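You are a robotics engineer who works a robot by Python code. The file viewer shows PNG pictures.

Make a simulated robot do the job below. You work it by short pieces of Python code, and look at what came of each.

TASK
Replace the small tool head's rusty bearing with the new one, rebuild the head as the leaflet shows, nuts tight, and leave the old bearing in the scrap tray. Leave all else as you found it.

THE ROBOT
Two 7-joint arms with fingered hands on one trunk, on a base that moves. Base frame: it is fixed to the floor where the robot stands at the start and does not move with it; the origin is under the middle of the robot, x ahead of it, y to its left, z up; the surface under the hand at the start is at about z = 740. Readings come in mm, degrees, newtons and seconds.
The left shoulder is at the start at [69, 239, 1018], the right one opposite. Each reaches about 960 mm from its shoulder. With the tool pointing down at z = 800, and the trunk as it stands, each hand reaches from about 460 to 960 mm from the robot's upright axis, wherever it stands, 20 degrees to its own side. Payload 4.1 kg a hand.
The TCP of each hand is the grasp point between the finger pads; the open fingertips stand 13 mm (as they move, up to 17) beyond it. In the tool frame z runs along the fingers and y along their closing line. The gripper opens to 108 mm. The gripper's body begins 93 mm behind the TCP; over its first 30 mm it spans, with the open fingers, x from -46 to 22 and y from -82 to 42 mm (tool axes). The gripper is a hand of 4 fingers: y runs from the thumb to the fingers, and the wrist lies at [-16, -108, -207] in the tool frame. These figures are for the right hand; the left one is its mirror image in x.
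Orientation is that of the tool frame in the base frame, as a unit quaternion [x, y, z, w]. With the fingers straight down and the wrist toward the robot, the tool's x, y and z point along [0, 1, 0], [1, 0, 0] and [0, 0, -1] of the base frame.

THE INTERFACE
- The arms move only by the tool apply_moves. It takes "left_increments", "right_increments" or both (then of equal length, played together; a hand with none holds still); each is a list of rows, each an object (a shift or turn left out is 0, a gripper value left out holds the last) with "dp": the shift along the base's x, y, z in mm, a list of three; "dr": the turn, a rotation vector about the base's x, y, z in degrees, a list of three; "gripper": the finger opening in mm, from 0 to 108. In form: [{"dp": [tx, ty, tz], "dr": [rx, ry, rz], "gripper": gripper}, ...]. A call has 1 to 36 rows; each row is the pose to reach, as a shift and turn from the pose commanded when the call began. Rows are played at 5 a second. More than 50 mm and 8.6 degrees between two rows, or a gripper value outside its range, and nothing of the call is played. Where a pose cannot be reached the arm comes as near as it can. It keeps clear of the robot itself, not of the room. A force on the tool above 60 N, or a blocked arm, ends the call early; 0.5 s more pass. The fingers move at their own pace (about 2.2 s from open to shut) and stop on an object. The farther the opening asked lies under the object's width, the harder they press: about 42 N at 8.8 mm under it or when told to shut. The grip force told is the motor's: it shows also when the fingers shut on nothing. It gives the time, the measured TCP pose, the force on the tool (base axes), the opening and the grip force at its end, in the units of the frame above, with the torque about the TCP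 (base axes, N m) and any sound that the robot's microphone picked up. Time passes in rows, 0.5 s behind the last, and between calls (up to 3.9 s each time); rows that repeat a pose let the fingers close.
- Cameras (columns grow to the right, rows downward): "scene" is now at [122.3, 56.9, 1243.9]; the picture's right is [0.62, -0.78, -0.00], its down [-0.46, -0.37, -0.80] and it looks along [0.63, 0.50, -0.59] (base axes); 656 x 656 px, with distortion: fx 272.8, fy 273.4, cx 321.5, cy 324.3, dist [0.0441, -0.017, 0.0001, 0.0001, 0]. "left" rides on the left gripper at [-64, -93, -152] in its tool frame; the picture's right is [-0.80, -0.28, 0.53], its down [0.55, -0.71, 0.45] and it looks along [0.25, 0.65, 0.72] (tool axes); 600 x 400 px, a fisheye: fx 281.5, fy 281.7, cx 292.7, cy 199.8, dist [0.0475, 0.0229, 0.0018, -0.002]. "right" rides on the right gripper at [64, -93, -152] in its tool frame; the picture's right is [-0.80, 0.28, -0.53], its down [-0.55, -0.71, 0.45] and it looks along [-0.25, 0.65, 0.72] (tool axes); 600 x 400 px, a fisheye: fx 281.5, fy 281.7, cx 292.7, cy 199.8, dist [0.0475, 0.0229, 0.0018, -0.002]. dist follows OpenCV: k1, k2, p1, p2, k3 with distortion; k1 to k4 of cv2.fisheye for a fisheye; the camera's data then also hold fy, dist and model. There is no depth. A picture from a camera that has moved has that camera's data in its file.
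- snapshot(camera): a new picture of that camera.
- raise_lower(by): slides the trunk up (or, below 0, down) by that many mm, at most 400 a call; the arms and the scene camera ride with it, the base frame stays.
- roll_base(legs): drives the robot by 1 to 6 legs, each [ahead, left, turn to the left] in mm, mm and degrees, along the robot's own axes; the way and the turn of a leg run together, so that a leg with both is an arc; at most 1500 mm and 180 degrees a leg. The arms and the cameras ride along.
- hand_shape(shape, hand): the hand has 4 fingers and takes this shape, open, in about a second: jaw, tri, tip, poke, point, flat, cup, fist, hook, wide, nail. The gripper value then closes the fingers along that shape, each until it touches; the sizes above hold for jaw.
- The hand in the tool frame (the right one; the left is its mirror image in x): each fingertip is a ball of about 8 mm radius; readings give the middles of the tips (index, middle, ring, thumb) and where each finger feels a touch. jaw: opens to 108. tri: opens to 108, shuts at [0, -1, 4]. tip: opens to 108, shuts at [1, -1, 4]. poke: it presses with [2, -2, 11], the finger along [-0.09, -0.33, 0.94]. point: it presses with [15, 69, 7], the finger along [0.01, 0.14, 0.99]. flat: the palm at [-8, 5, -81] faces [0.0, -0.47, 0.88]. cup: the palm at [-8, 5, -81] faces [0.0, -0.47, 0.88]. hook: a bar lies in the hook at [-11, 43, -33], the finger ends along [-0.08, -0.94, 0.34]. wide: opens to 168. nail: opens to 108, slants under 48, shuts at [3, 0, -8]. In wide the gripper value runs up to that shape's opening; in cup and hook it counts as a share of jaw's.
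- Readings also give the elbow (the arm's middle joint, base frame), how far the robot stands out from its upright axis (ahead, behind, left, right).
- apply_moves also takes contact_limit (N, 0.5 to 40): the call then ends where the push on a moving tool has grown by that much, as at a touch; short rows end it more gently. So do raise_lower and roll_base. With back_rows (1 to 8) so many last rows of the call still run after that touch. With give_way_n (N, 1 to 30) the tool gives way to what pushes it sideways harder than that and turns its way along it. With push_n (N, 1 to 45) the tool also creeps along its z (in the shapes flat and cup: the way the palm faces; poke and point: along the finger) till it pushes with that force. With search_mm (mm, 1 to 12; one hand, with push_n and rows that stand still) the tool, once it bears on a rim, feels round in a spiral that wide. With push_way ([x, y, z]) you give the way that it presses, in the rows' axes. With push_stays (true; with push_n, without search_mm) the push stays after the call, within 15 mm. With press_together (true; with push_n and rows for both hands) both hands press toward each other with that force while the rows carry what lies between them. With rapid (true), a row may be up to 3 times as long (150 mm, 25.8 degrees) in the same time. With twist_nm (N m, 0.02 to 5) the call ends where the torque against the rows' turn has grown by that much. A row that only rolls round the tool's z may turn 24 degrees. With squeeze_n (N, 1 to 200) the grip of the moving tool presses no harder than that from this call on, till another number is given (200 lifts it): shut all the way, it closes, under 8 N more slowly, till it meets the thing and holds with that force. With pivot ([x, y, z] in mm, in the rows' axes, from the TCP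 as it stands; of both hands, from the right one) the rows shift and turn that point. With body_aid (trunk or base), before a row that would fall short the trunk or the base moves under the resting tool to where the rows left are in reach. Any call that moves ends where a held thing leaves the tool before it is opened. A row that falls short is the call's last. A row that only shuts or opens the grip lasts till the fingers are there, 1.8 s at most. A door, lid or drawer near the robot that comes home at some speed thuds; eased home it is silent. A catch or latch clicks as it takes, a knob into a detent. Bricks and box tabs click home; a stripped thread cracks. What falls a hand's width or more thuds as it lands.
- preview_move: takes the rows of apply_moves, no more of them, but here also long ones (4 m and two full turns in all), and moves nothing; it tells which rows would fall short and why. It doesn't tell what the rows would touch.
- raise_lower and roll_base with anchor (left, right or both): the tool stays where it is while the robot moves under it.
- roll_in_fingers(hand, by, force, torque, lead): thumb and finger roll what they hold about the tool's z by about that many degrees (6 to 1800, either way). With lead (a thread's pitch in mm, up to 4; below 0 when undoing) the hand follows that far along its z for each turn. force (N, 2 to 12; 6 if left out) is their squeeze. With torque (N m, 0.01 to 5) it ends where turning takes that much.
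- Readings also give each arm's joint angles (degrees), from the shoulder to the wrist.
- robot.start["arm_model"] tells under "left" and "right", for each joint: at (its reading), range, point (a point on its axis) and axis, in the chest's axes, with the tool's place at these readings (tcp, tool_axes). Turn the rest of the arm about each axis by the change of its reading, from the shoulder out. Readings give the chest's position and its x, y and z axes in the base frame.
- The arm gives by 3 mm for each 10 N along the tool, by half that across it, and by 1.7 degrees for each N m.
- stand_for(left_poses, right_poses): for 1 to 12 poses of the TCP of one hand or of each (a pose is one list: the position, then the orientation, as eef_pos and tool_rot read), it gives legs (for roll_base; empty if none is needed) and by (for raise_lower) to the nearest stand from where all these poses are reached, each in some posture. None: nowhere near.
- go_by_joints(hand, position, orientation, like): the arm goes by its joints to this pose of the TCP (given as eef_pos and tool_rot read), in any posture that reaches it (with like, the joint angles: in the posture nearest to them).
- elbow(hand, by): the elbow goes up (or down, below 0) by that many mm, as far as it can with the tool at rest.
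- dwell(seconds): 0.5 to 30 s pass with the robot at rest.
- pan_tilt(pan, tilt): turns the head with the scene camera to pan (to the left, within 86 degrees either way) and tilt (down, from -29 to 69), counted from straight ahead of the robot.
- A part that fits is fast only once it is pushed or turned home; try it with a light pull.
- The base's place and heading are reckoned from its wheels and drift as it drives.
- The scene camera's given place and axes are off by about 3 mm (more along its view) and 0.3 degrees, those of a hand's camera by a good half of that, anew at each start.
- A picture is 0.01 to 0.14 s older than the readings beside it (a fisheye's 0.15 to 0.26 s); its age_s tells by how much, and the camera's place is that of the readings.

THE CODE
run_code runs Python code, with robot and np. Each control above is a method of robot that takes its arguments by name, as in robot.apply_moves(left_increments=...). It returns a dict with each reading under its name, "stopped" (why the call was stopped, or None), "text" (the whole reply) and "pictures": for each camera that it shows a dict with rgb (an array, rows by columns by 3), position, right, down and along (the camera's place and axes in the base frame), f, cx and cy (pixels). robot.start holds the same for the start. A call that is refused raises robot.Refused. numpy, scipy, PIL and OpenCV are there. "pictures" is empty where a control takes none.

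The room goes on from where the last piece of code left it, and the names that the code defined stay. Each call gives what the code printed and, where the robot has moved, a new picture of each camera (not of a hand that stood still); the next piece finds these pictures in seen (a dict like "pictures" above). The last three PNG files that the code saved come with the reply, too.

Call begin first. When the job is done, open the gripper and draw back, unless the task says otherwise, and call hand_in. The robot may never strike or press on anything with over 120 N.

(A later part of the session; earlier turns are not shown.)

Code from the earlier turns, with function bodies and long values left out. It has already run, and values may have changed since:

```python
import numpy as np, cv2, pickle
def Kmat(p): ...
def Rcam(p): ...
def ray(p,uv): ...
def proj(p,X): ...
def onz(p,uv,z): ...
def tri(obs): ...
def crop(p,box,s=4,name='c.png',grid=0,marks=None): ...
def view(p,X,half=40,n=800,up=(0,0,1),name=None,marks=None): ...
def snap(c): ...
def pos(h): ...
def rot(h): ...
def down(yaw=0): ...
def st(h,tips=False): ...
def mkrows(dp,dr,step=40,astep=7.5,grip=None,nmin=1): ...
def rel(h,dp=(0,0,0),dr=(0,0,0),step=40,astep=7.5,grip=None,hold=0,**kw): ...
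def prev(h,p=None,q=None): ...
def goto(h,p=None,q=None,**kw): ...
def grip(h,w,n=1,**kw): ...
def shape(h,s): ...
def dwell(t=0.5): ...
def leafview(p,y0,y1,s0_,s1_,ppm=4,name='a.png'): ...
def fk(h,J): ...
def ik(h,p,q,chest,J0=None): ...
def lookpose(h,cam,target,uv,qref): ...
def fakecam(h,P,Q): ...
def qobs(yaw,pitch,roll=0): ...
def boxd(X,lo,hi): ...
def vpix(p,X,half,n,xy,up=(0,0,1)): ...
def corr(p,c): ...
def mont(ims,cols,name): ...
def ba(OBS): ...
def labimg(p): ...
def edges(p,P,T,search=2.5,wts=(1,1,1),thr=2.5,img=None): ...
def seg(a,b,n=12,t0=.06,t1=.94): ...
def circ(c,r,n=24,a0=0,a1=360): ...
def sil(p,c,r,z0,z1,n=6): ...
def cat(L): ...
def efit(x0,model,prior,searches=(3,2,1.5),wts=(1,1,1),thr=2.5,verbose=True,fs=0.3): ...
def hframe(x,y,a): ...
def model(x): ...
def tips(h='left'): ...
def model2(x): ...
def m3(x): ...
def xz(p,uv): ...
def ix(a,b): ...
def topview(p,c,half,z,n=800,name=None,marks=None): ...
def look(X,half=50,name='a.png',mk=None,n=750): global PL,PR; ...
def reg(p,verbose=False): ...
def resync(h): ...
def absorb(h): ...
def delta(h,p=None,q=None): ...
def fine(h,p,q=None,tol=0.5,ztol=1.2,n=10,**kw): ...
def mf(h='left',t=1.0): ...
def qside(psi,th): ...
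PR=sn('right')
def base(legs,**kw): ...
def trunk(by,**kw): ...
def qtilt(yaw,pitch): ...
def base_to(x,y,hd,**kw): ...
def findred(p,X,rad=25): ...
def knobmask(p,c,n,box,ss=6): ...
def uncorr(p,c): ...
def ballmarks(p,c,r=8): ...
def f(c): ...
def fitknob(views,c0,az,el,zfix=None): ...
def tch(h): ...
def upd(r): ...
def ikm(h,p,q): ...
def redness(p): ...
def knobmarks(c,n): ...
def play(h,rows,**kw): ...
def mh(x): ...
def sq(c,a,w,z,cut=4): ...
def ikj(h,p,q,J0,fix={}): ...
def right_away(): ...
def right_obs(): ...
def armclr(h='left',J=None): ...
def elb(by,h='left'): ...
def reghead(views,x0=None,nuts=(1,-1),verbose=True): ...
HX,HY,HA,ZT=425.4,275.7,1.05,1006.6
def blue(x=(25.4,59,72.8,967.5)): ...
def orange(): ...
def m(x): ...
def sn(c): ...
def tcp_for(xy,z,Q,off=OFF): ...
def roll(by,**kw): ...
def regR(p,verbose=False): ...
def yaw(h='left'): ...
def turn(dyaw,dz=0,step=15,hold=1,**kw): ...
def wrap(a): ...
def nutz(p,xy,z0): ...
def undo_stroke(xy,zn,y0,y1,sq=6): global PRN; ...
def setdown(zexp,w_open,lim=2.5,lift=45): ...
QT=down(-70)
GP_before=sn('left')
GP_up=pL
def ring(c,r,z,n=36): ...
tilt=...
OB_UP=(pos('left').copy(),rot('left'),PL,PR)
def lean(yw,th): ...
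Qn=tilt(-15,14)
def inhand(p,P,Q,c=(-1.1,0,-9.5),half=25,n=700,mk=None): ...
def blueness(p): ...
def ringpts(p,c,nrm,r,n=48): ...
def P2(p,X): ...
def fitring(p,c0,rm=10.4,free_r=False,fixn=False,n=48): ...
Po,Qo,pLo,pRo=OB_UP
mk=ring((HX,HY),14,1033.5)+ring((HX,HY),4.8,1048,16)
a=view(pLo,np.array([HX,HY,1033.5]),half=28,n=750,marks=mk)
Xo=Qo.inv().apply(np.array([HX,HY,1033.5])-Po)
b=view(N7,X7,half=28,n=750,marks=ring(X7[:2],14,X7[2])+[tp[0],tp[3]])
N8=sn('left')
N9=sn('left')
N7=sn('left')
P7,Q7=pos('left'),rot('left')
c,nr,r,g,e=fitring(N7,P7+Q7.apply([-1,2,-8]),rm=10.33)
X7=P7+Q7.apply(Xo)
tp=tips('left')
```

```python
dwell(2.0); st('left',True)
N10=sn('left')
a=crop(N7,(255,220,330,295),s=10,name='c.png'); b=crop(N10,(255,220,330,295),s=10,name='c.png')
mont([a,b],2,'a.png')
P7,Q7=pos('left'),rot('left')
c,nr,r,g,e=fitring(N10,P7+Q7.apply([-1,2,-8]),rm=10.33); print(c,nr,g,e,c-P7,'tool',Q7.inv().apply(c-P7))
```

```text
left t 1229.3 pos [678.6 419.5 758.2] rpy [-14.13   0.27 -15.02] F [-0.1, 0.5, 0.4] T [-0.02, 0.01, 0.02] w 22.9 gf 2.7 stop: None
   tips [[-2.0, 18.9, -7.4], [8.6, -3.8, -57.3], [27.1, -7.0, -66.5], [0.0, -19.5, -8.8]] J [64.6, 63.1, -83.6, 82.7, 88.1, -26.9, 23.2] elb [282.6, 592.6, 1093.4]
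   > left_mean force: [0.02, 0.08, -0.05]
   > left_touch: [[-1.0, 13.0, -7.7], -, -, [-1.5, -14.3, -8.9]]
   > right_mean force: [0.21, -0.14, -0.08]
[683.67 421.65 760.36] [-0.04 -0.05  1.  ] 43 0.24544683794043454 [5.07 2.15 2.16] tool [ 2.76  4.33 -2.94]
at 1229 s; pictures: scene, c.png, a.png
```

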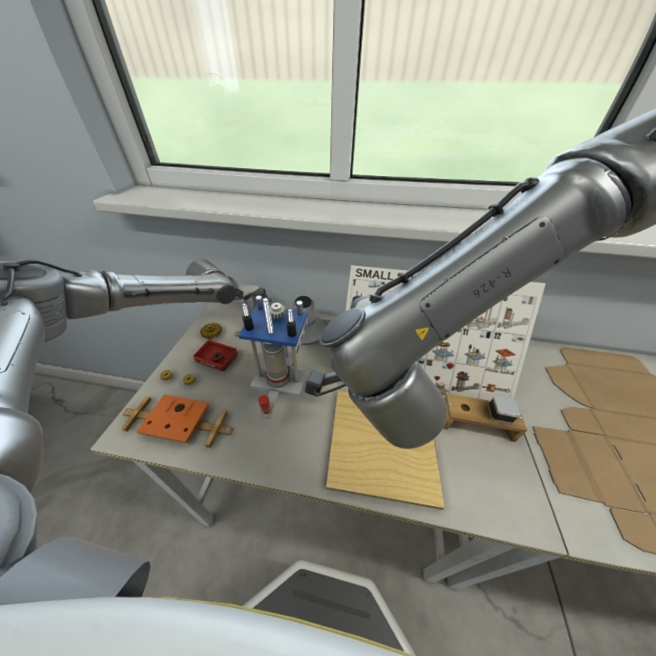

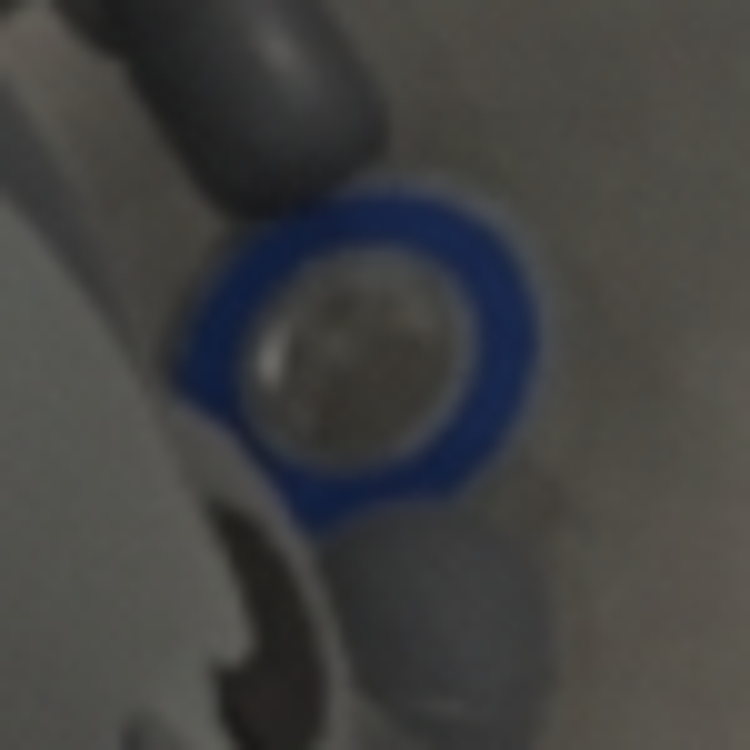

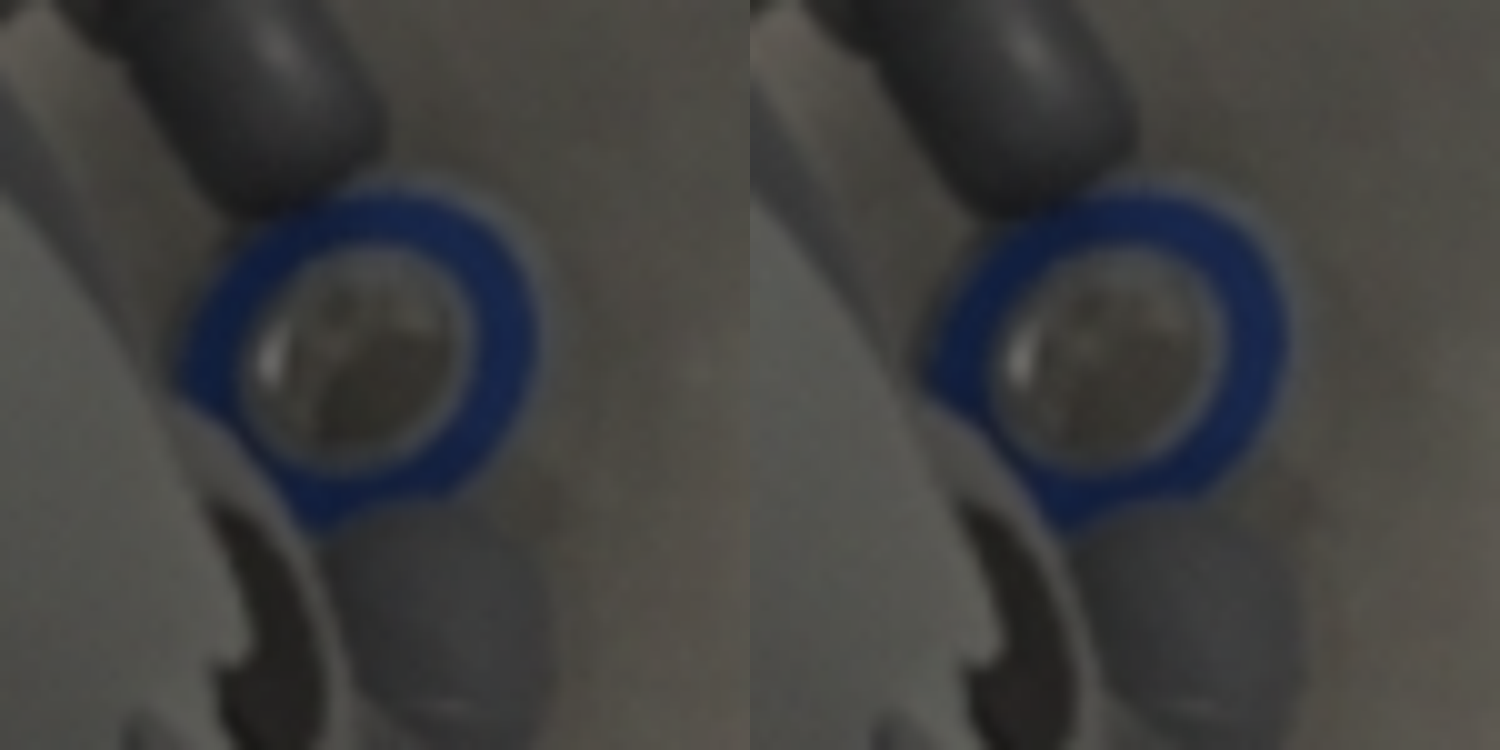

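```python
goto('left',np.array([670,425,810.]),tilt(-15,14))
goto('left',np.array([600,460,930.]),tilt(-50,14))
goto('left',np.array([480,440,1085.]),tilt(-140,14)); print(tch('left'))
goto('left',np.array([425.2,277.2,1075.]),tilt(-225,14))
goto('left',np.array([425.2,277.2,1056.]),tilt(-225,14),contact_limit=3); st('left',True)
look(np.array([HX,HY,1052.]),half=30)
```

```text
[[-0.7, 12.4, -6.8], [-0.2, -13.0, -7.6]]
left t 1239.1 pos [ 425.5  278.5 1057.3] rpy [-13.43  -0.   135.23] F [-0.2, -0.2, 0.5] T [0.01, 0.02, -0.01] w 22.4 gf 3.0 stop: None
   tips [[-1.8, 18.9, -7.0], [8.9, -3.6, -58.7], [27.7, -6.4, -67.0], [0.0, -19.5, -8.8]] J [122.9, 51.3, -101.9, 117.7, 131.3, -105.0, -142.2] elb [302.2, 437.5, 1379.7]
   > left_touch: [[-1.1, 13.3, -7.4], -, -, [-0.6, -13.0, -7.9]]
   > left joints allow a turn about the tool's z of: [40.0, -150.0]
at 1239 s; pictures: scene, left, a.png
```

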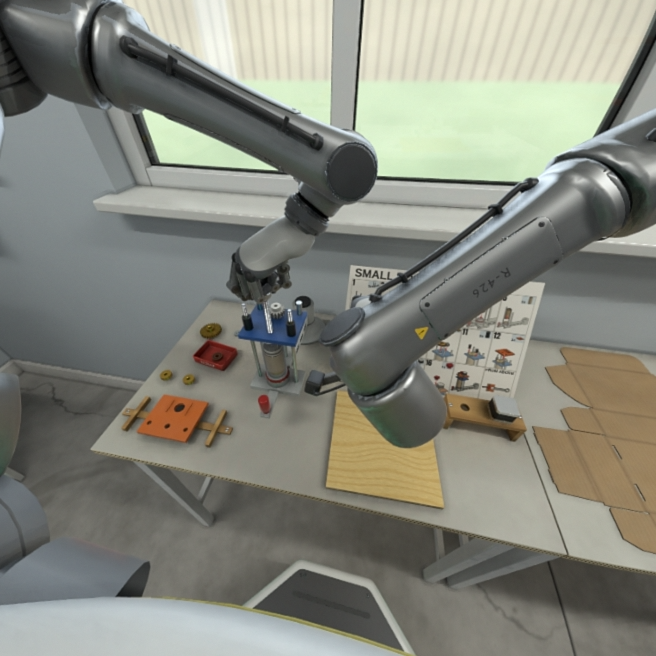

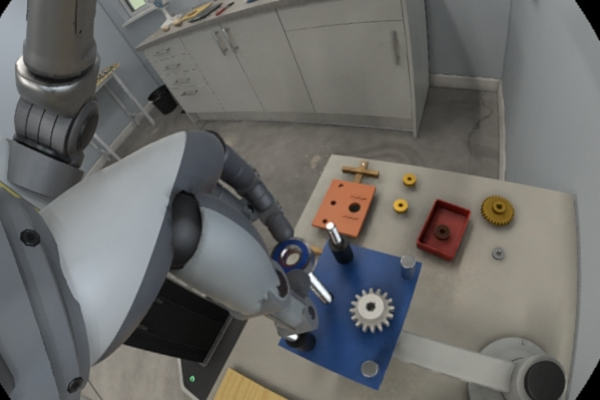

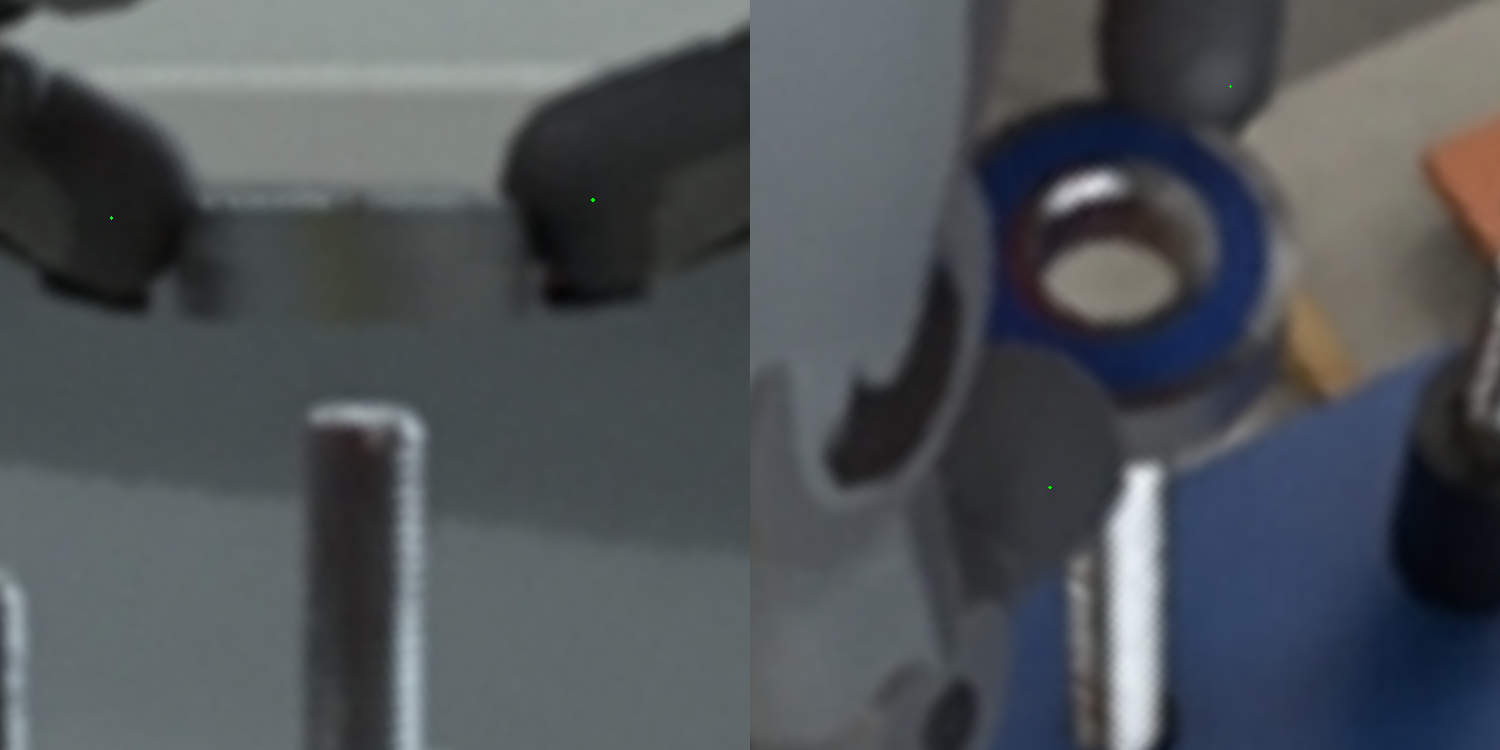

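```python
fine('left',np.array([426.2,277.8,1052.5]),tilt(-225,14),tol=0.55,n=4); st('left',True)
look(np.array([HX,HY,1050.]),half=30)
```

```text
left t 1242.6 pos [ 424.3  277.3 1051.3] rpy [-14.1   -0.17 134.67] F [-0.3, -0.7, -0.2] T [0.01, 0.0, 0.01] w 23.1 gf 3.6 stop: None
   tips [[-1.8, 18.4, -8.3], [8.9, -3.6, -58.7], [26.2, -6.1, -65.6], [0.0, -19.5, -8.8]] J [122.4, 50.9, -101.9, 118.1, 130.4, -104.9, -141.9] elb [305.0, 436.6, 1375.9]
   > left_touch: [[-1.6, 12.6, -7.6], -, -, [-1.2, -13.7, -7.0]]
   > left joints allow a turn about the tool's z of: [40.0, -150.0]
at 1243 s; pictures: scene, left, a.png
```

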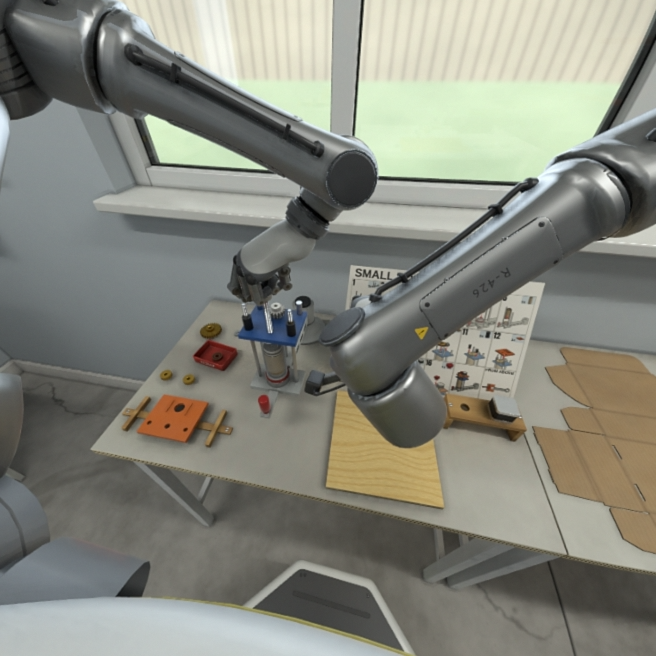

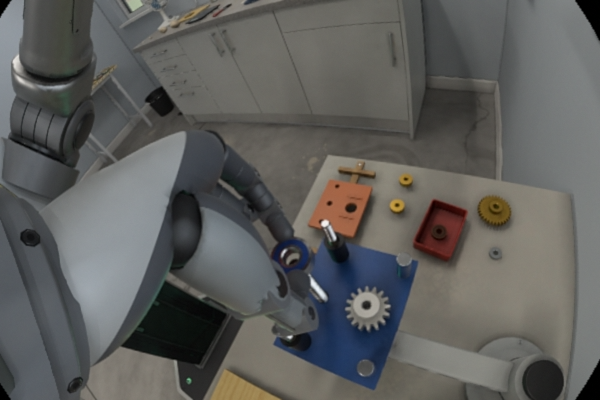

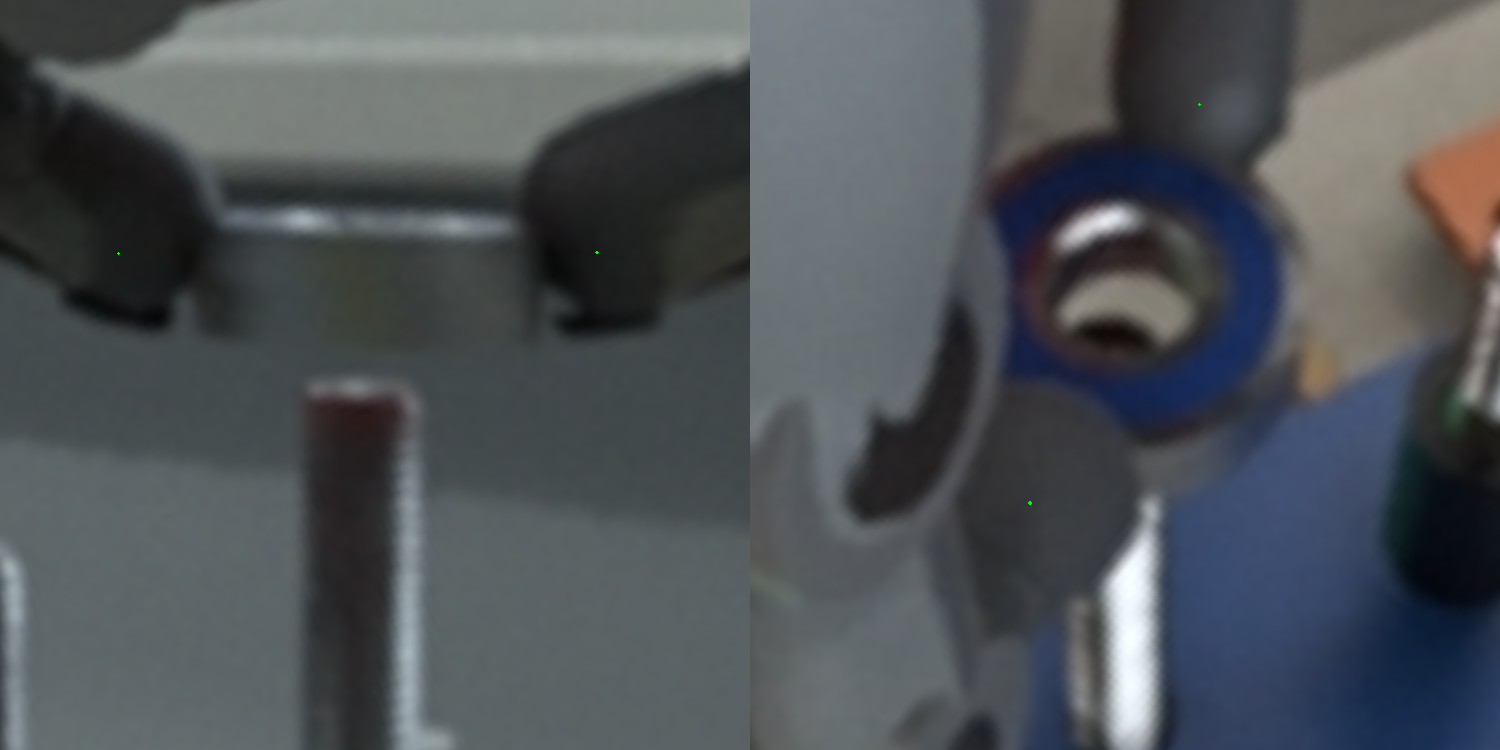

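```python
rel('left',(-1.4,-0.5,-1.0),hold=1); st('left')
look(np.array([HX,HY,1050.]),half=30)
```

```text
left t 1243.1 pos [ 425.2  276.5 1050.8] rpy [-14.1   -0.17 134.67] F [-0.6, -0.3, -1.4] T [0.0, 0.04, 0.01] w 23.1 gf 3.1 stop: None
   > left_touch: [[-1.4, 13.3, -7.8], -, -, [-1.3, -14.4, -8.3]]
   > left joints allow a turn about the tool's z of: [40.0, -150.0]
at 1243 s; pictures: scene, a.png
```

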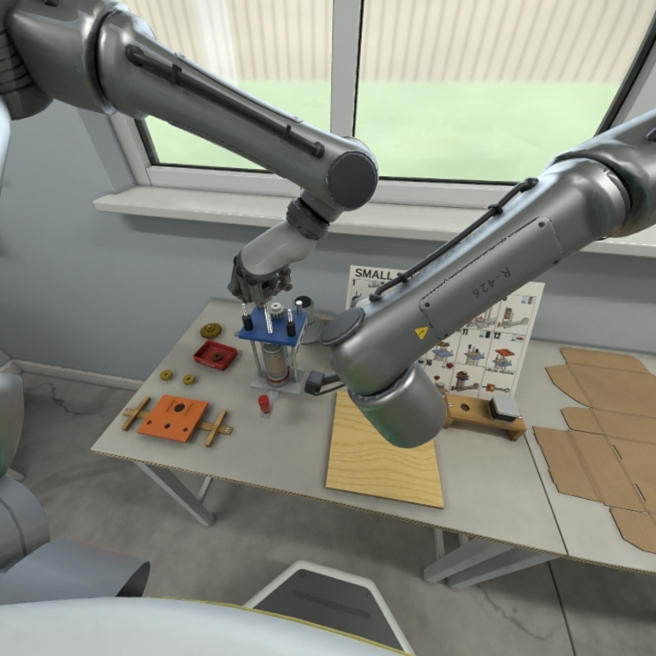

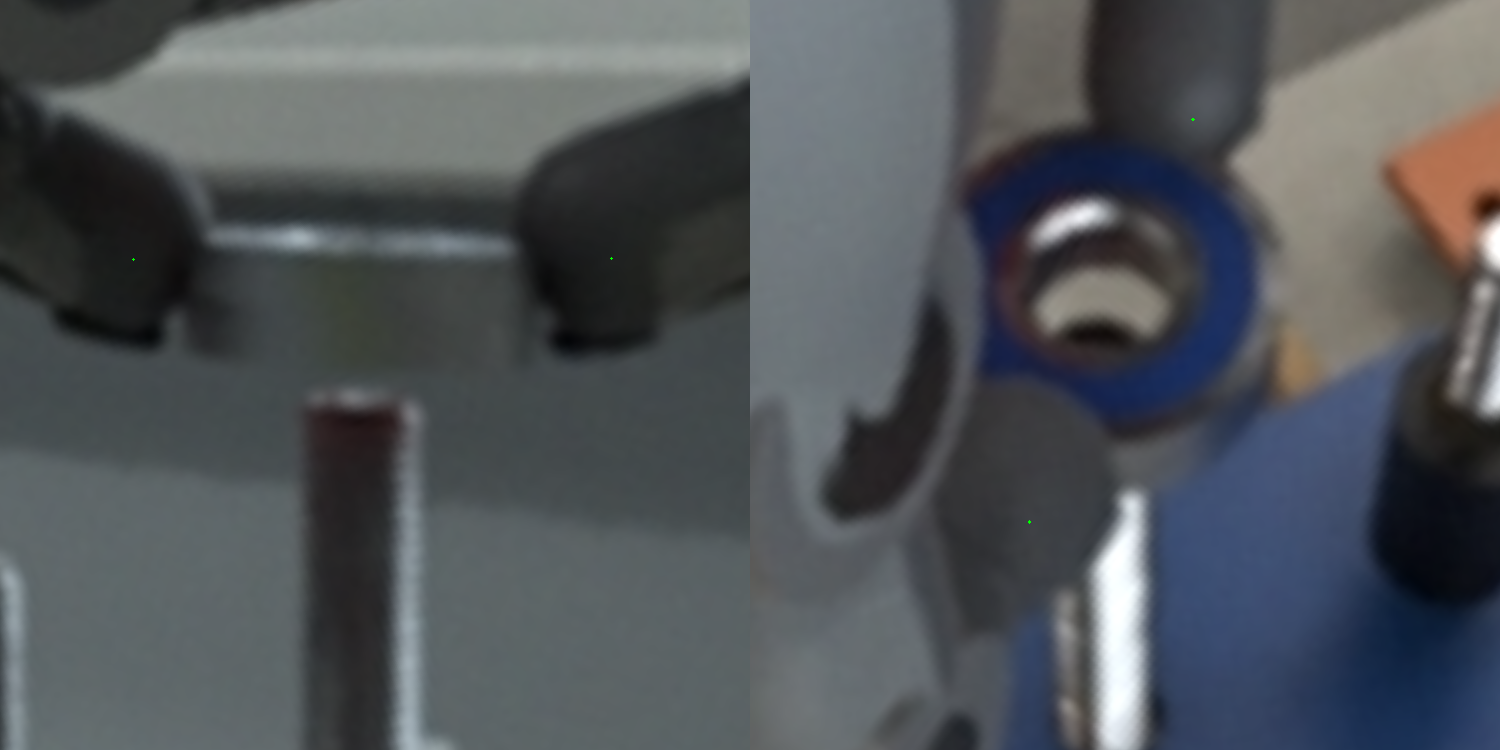

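```python
play('left',[{'dp':[0,0,-z]} for z in (1.5,3,4.5,6,9,12,16,20)],contact_limit=3); st('left',True)
look(np.array([HX,HY,1040.]),half=35)
```

```text
left t 1245.1 pos [ 424.7  275.2 1030.6] rpy [-14.1   -0.19 134.53] F [0.0, 0.2, -0.3] T [0.0, 0.0, 0.02] w 23.1 gf 2.4 stop: None
   tips [[-1.8, 18.4, -8.3], [8.9, -3.6, -58.7], [26.2, -6.1, -65.6], [0.0, -19.5, -8.8]] J [120.9, 50.0, -103.0, 119.1, 128.9, -102.6, -140.9] elb [312.3, 430.1, 1367.4]
   > left_touch: [[-0.7, 13.8, -7.9], -, -, [-1.1, -13.6, -8.5]]
   > left joints allow a turn about the tool's z of: [50.0, -150.0]
at 1245 s; pictures: scene, left, a.png
```

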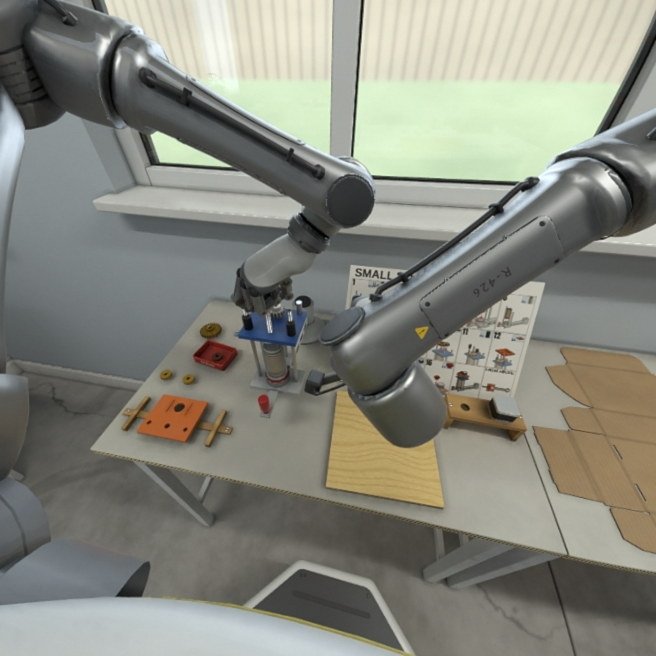

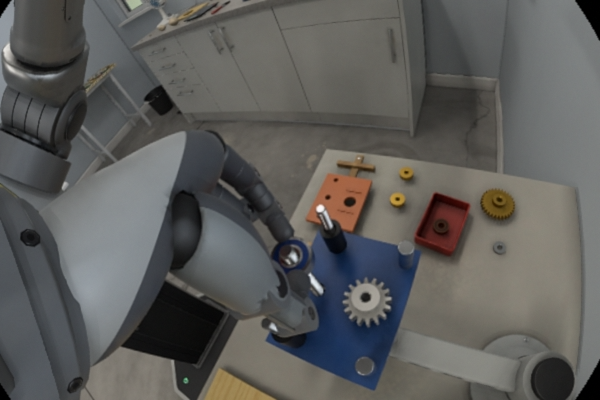

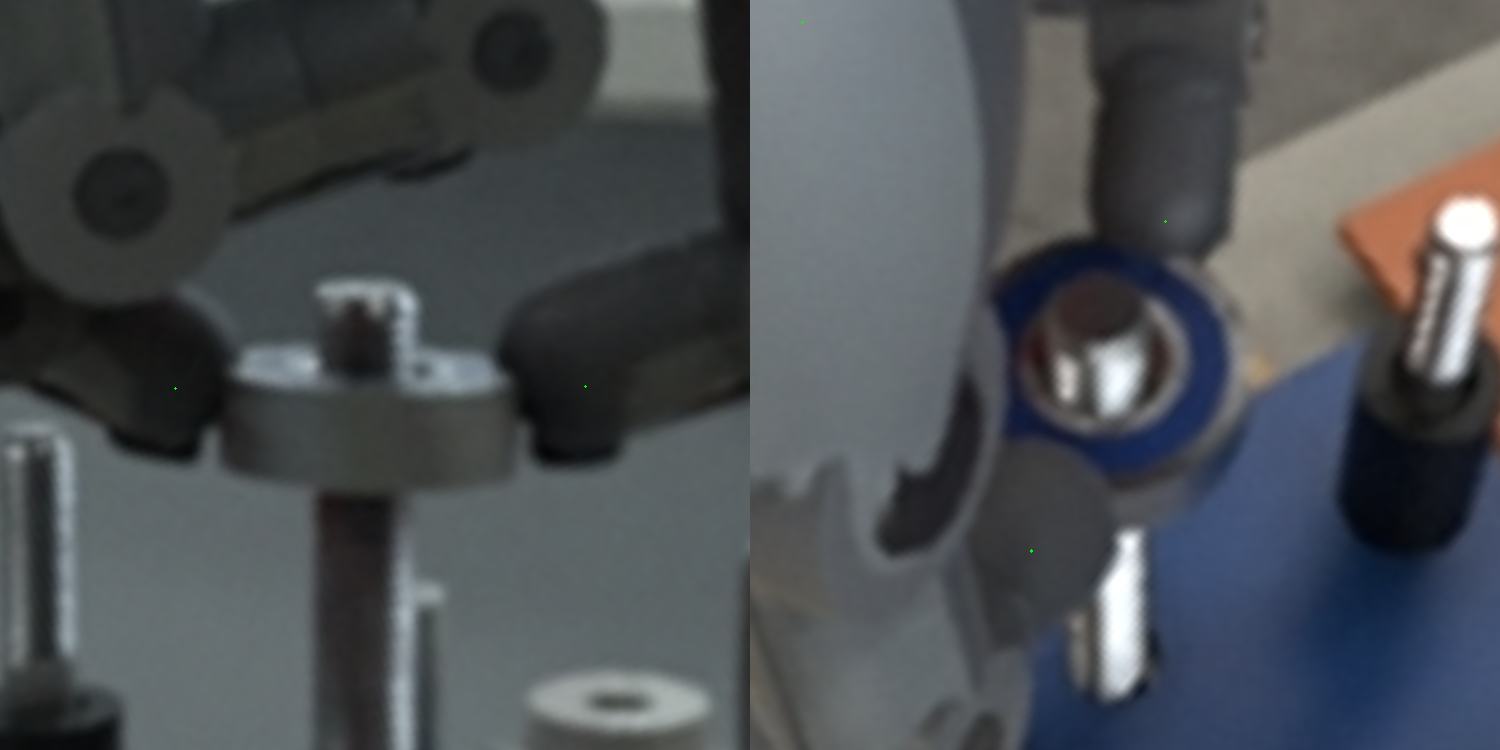

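```python
play('left',[{'dp':[0.5*z/54,0.8*z/54,-z]} for z in (5,10,16,22,28,34,40,46,50,54)],contact_limit=3); st('left',True)
rel('left',(0,0,-9),step=1.5,contact_limit=2.5); st('left',True)
look(np.array([HX,HY,985.]),half=40)
```

```text
left t 1247.8 pos [425.4 277.7 976.8] rpy [-14.11  -0.18 134.57] F [-0.4, -1.3, 0.2] T [-0.01, -0.01, 0.0] w 23.2 gf 3.2 stop: None
   tips [[-1.8, 18.4, -8.3], [8.9, -3.6, -58.7], [26.2, -6.1, -65.6], [0.0, -19.5, -8.8]] J [115.9, 48.0, -105.0, 120.8, 123.8, -98.0, -138.4] elb [333.7, 429.5, 1340.8]
   > left_touch: [[-1.0, 12.8, -8.2], -, -, [0.3, -14.0, -7.7]]
   > left joints allow a turn about the tool's z of: [50.0, -140.0]
left t 1249.7 pos [426.  276.7 968.1] rpy [-14.1   -0.17 134.67] F [-0.1, -0.2, 0.4] T [0.0, -0.01, 0.01] w 23.8 gf 2.6 stop: stopped in row 6 (left hand): the force on the tool changed by as much as was asked; the commanded pose now lies on the row's line, as far along as the tool got
   tips [[-1.8, 18.4, -8.3], [8.9, -3.6, -58.7], [26.2, -6.1, -65.6], [0.0, -19.5, -8.8]] J [115.1, 47.7, -105.1, 121.0, 123.1, -97.6, -138.0] elb [335.0, 430.8, 1335.5]
   > left_touch: [[-2.3, 12.9, -8.4], -, -, [-1.3, -14.1, -9.0]]
   > left joints allow a turn about the tool's z of: [50.0, -140.0]
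   > stopped in row 6 (left hand): the force on the tool changed by as much as was asked; the commanded pose now lies on the row's line, as far along as the tool got
at 1250 s; pictures: scene, left, a.png
```

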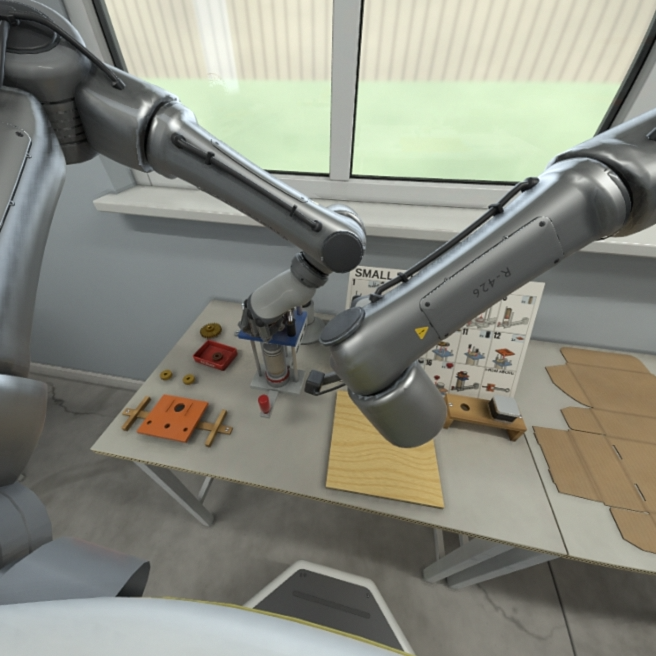

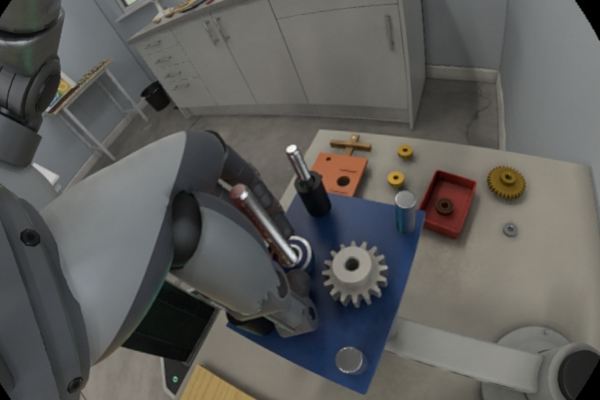

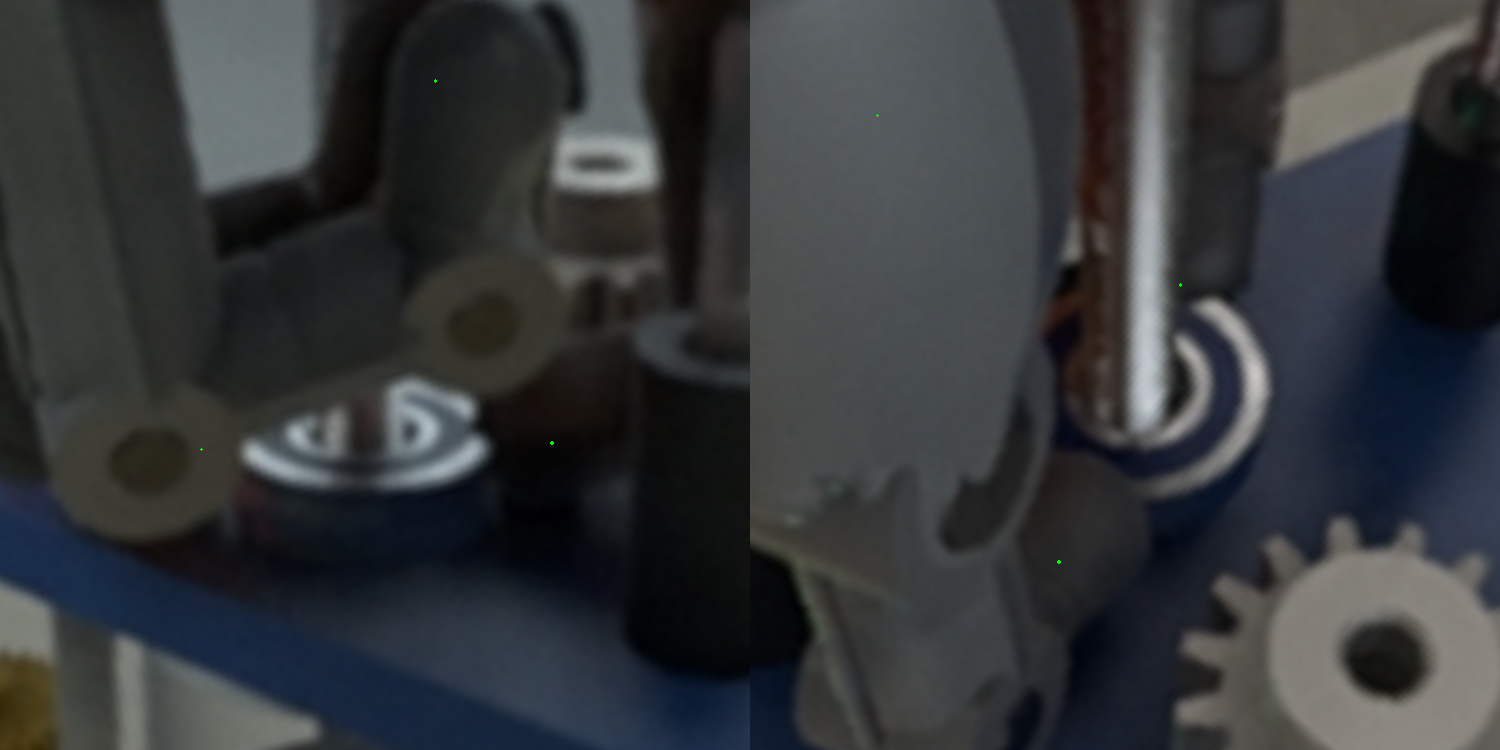

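```python
play('left',[{'dp':[0,0,0.5],'gripper':30},{'dp':[0,0,1.5],'gripper':36},{'dp':[0,0,2],'gripper':40},{'dp':[0,0,2],'gripper':40}]); st('left',True)
rel('left',(0,0,20),step=7,contact_limit=3); st('left')
rel('left',(0,0,85),step=20); st('left')
look(np.array([HX,HY,1000.]),half=60)
BEAR_PICS=(PR,PL)
```

```text
left t 1251.6 pos [425.8 276.9 971.3] rpy [-14.1   -0.17 134.67] F [-0.3, 1.4, 0.1] T [0.05, -0.02, 0.0] w 40.1 gf 0.0 stop: None
   tips [[-0.3, 27.0, -7.8], [9.1, -3.9, -51.0], [27.0, -7.4, -59.9], [0.7, -28.3, -8.8]] J [115.3, 47.8, -104.9, 121.1, 123.4, -97.7, -137.9] elb [331.6, 430.7, 1336.7]
   > left joints allow a turn about the tool's z of: [50.0, -140.0]
left t 1252.9 pos [424.7 277.8 991. ] rpy [-13.96  -0.11 134.67] F [0.3, 0.1, -0.1] T [0.01, 0.01, 0.0] w 40.1 gf 0.0 stop: None
   > left joints allow a turn about the tool's z of: [50.0, -140.0]
left t 1254.5 pos [ 426.9  278.2 1076.9] rpy [-13.91   0.01 134.76] F [0.2, -0.2, 0.3] T [-0.03, 0.0, 0.01] w 40.1 gf 0.0 stop: None
   > left joints allow a turn about the tool's z of: [40.0, -150.0]
at 1255 s; pictures: scene, left, a.png
```

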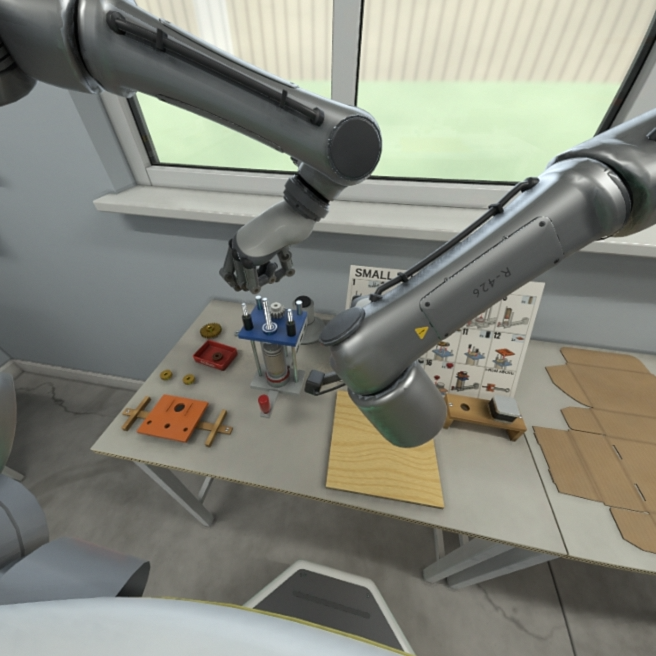

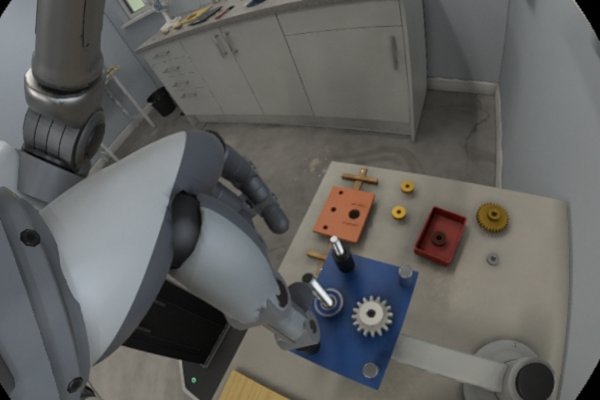

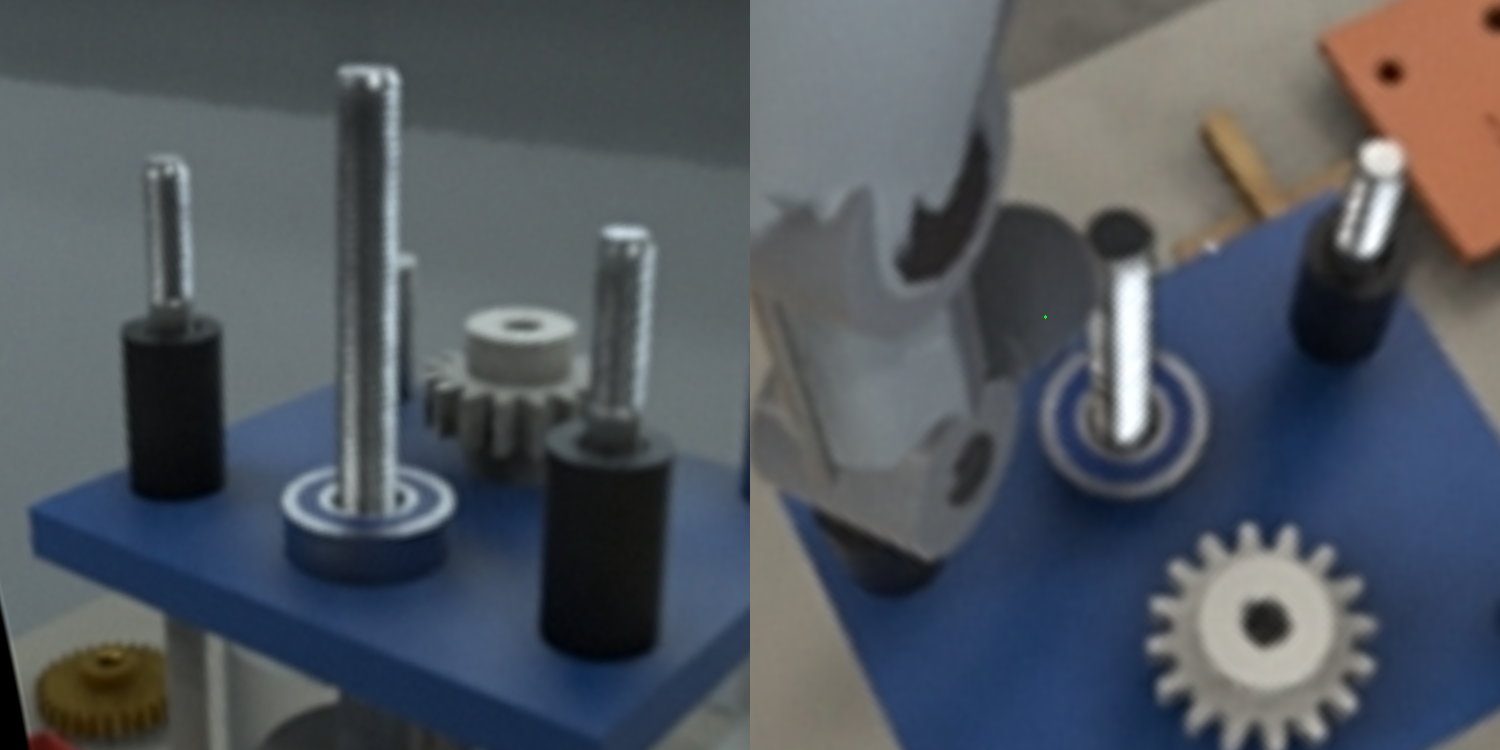

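```python
goto('left',np.array([470,440,1085.]),down(-150))
shape('left','tri'); grip('left',78,n=2)
goto('left',np.array([550,530,960.]),down(-70))
goto('left',np.array([601,559,800.]),QT)
fine('left',np.array([601.2,558.5,775.]),QT); st('left',True)
GQ1=sn('left')
a=topview(GP_up,(600,561),45,755.5,n=750,marks=ring((601.5,559.5),33,755.5)); b=topview(GQ1,(600,561),45,755.5,n=750,marks=ring((601.5,559.5),33,755.5))
mont([a,b],2,'a.png')
```

```text
left t 1266.6 pos [601.6 558.8 774. ] rpy [ -0.02  -0.11 -69.72] F [0.2, -0.1, 0.6] T [0.01, -0.03, 0.0] w 77.4 gf 0.0 stop: None
   tips [[-8.7, 46.9, 6.0], [9.8, 47.0, 4.2], [26.8, -6.9, -60.4], [5.5, -46.0, 2.4]] J [69.5, 67.9, -87.1, 60.4, 142.4, -59.2, -82.8] elb [272.2, 608.7, 1129.8]
   > left joints allow a turn about the tool's z of: [30.0, -50.0]
at 1267 s; pictures: scene, left, a.png
```

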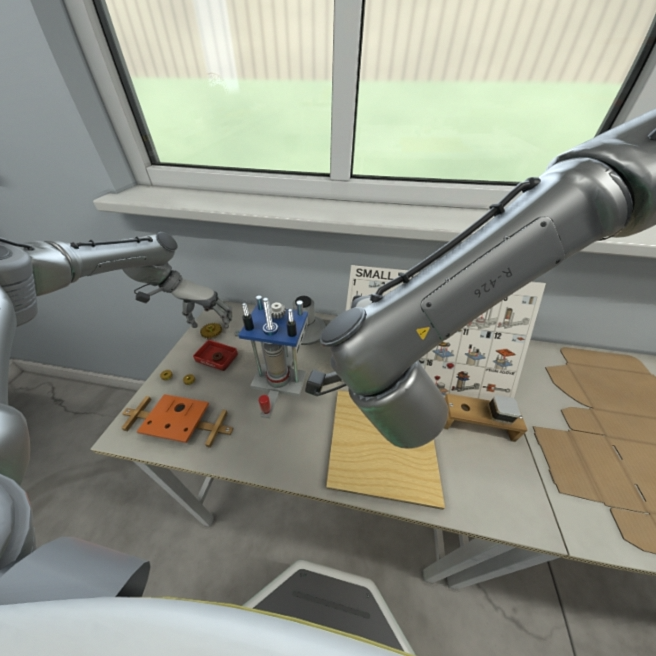

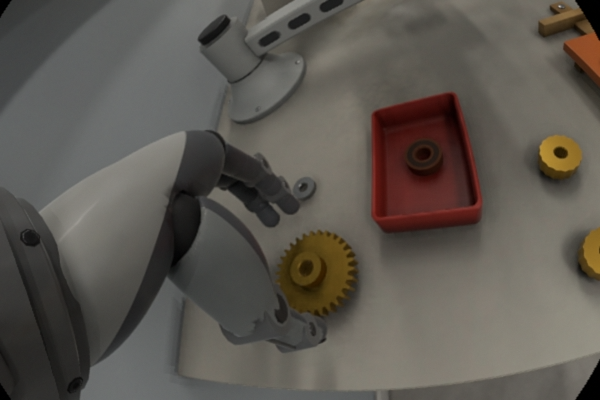

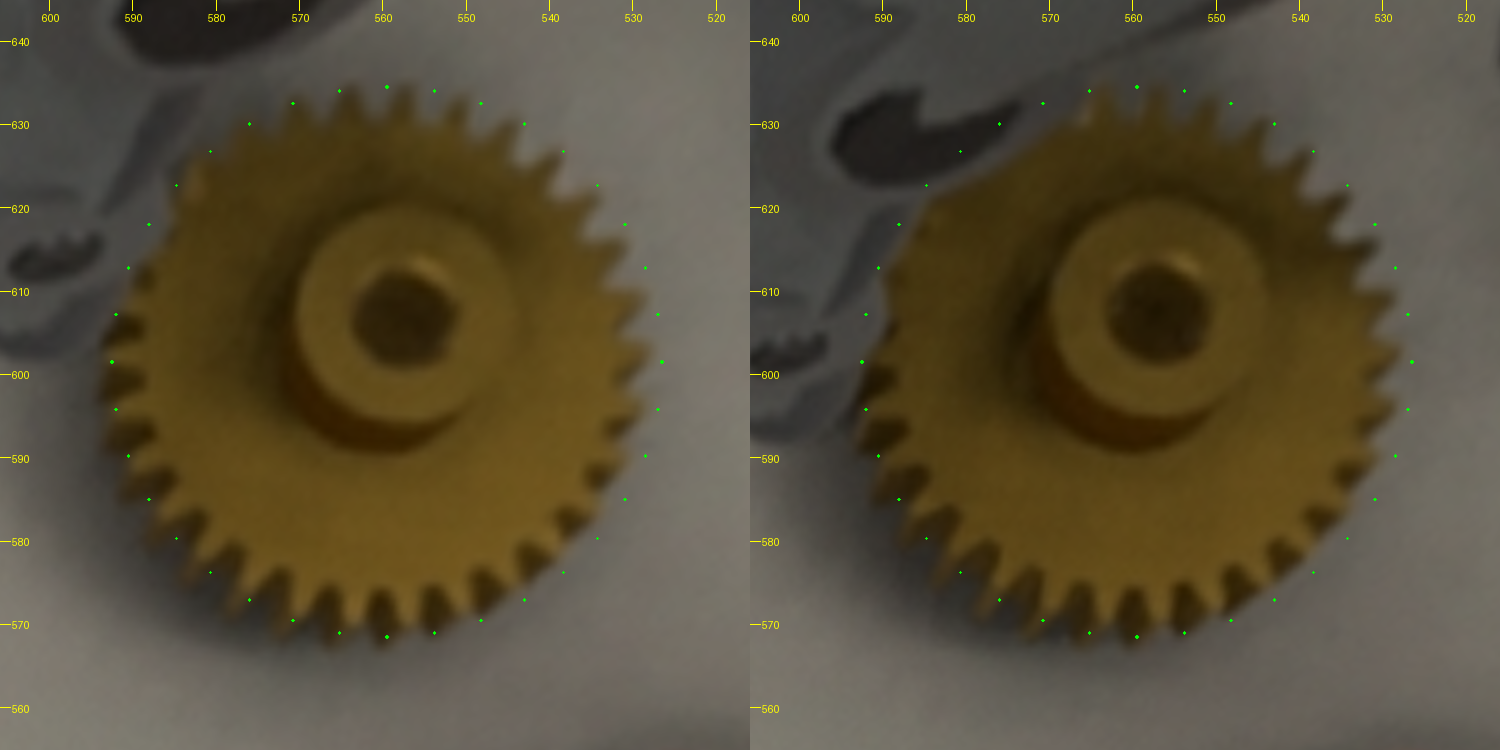

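```python
goto('left',np.array([601.6,559.0,757.]),QT,contact_limit=4)
fine('left',np.array([601.6,559.0,754.5]),QT,ztol=0.8); st('left',True)
grip('left',0,n=3,squeeze_n=6); st('left',True)
rel('left',(0,0,25),step=8,hold=1); st('left',True)
GQ2=sn('left')
a=crop(GP_before,(255,205,355,305),s=7.5,name='c.png'); b=crop(GQ2,(255,205,355,305),s=7.5,name='c.png')
mont([a,b],2,'a.png')
```

```text
left t 1269.9 pos [601.9 559.4 754.3] rpy [ -0.07   0.25 -70.08] F [0.8, 1.3, 0.0] T [0.01, -0.01, 0.04] w 77.4 gf 0.1 stop: None
   tips [[-8.7, 46.9, 6.0], [9.8, 47.0, 4.2], [26.8, -6.9, -60.4], [5.5, -46.0, 2.4]] J [67.5, 66.1, -85.9, 58.0, 141.8, -59.4, -84.2] elb [280.6, 604.6, 1116.5]
   > left joints allow a turn about the tool's z of: [30.0, -50.0]
left t 1272.0 pos [601.9 559.6 754.3] rpy [ -0.19   0.27 -70.08] F [-0.4, 1.1, -0.2] T [0.01, 0.0, -0.01] w 51.5 gf 5.8 stop: None
   tips [[-9.1, 31.9, 4.4], [9.0, 29.9, 5.0], [26.4, -6.5, -64.0], [4.1, -38.6, 3.6]] J [67.5, 66.1, -85.9, 58.0, 141.7, -59.4, -84.1] elb [275.8, 600.2, 1118.4]
   > left_mean force: [0.15, -0.1, -0.06]
   > left_touch: [[-8.9, 24.6, 4.6], [5.9, 25.1, 4.4], -, [4.6, -32.4, 3.7]]
   > right_mean force: [-0.16, 0.13, -0.02]
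   > left joints allow a turn about the tool's z of: [30.0, -50.0]
left t 1273.5 pos [600.1 559.  780.6] rpy [ -0.07   0.25 -70.08] F [-0.3, -0.2, -2.2] T [0.02, -0.04, 0.0] w 49.8 gf 5.7 stop: None
   tips [[-8.5, 30.9, 5.0], [8.7, 28.9, 3.8], [26.7, -3.4, -71.0], [4.1, -38.6, 3.6]] J [69.3, 68.5, -85.7, 61.4, 140.8, -59.8, -81.7] elb [271.6, 607.9, 1132.3]
   > left_touch: [[-8.8, 24.4, 3.8], [6.4, 24.2, 4.1], -, [3.6, -31.4, 3.5]]
   > left joints allow a turn about the tool's z of: [30.0, -50.0]
at 1274 s; pictures: scene, left, c.png, a.png
```

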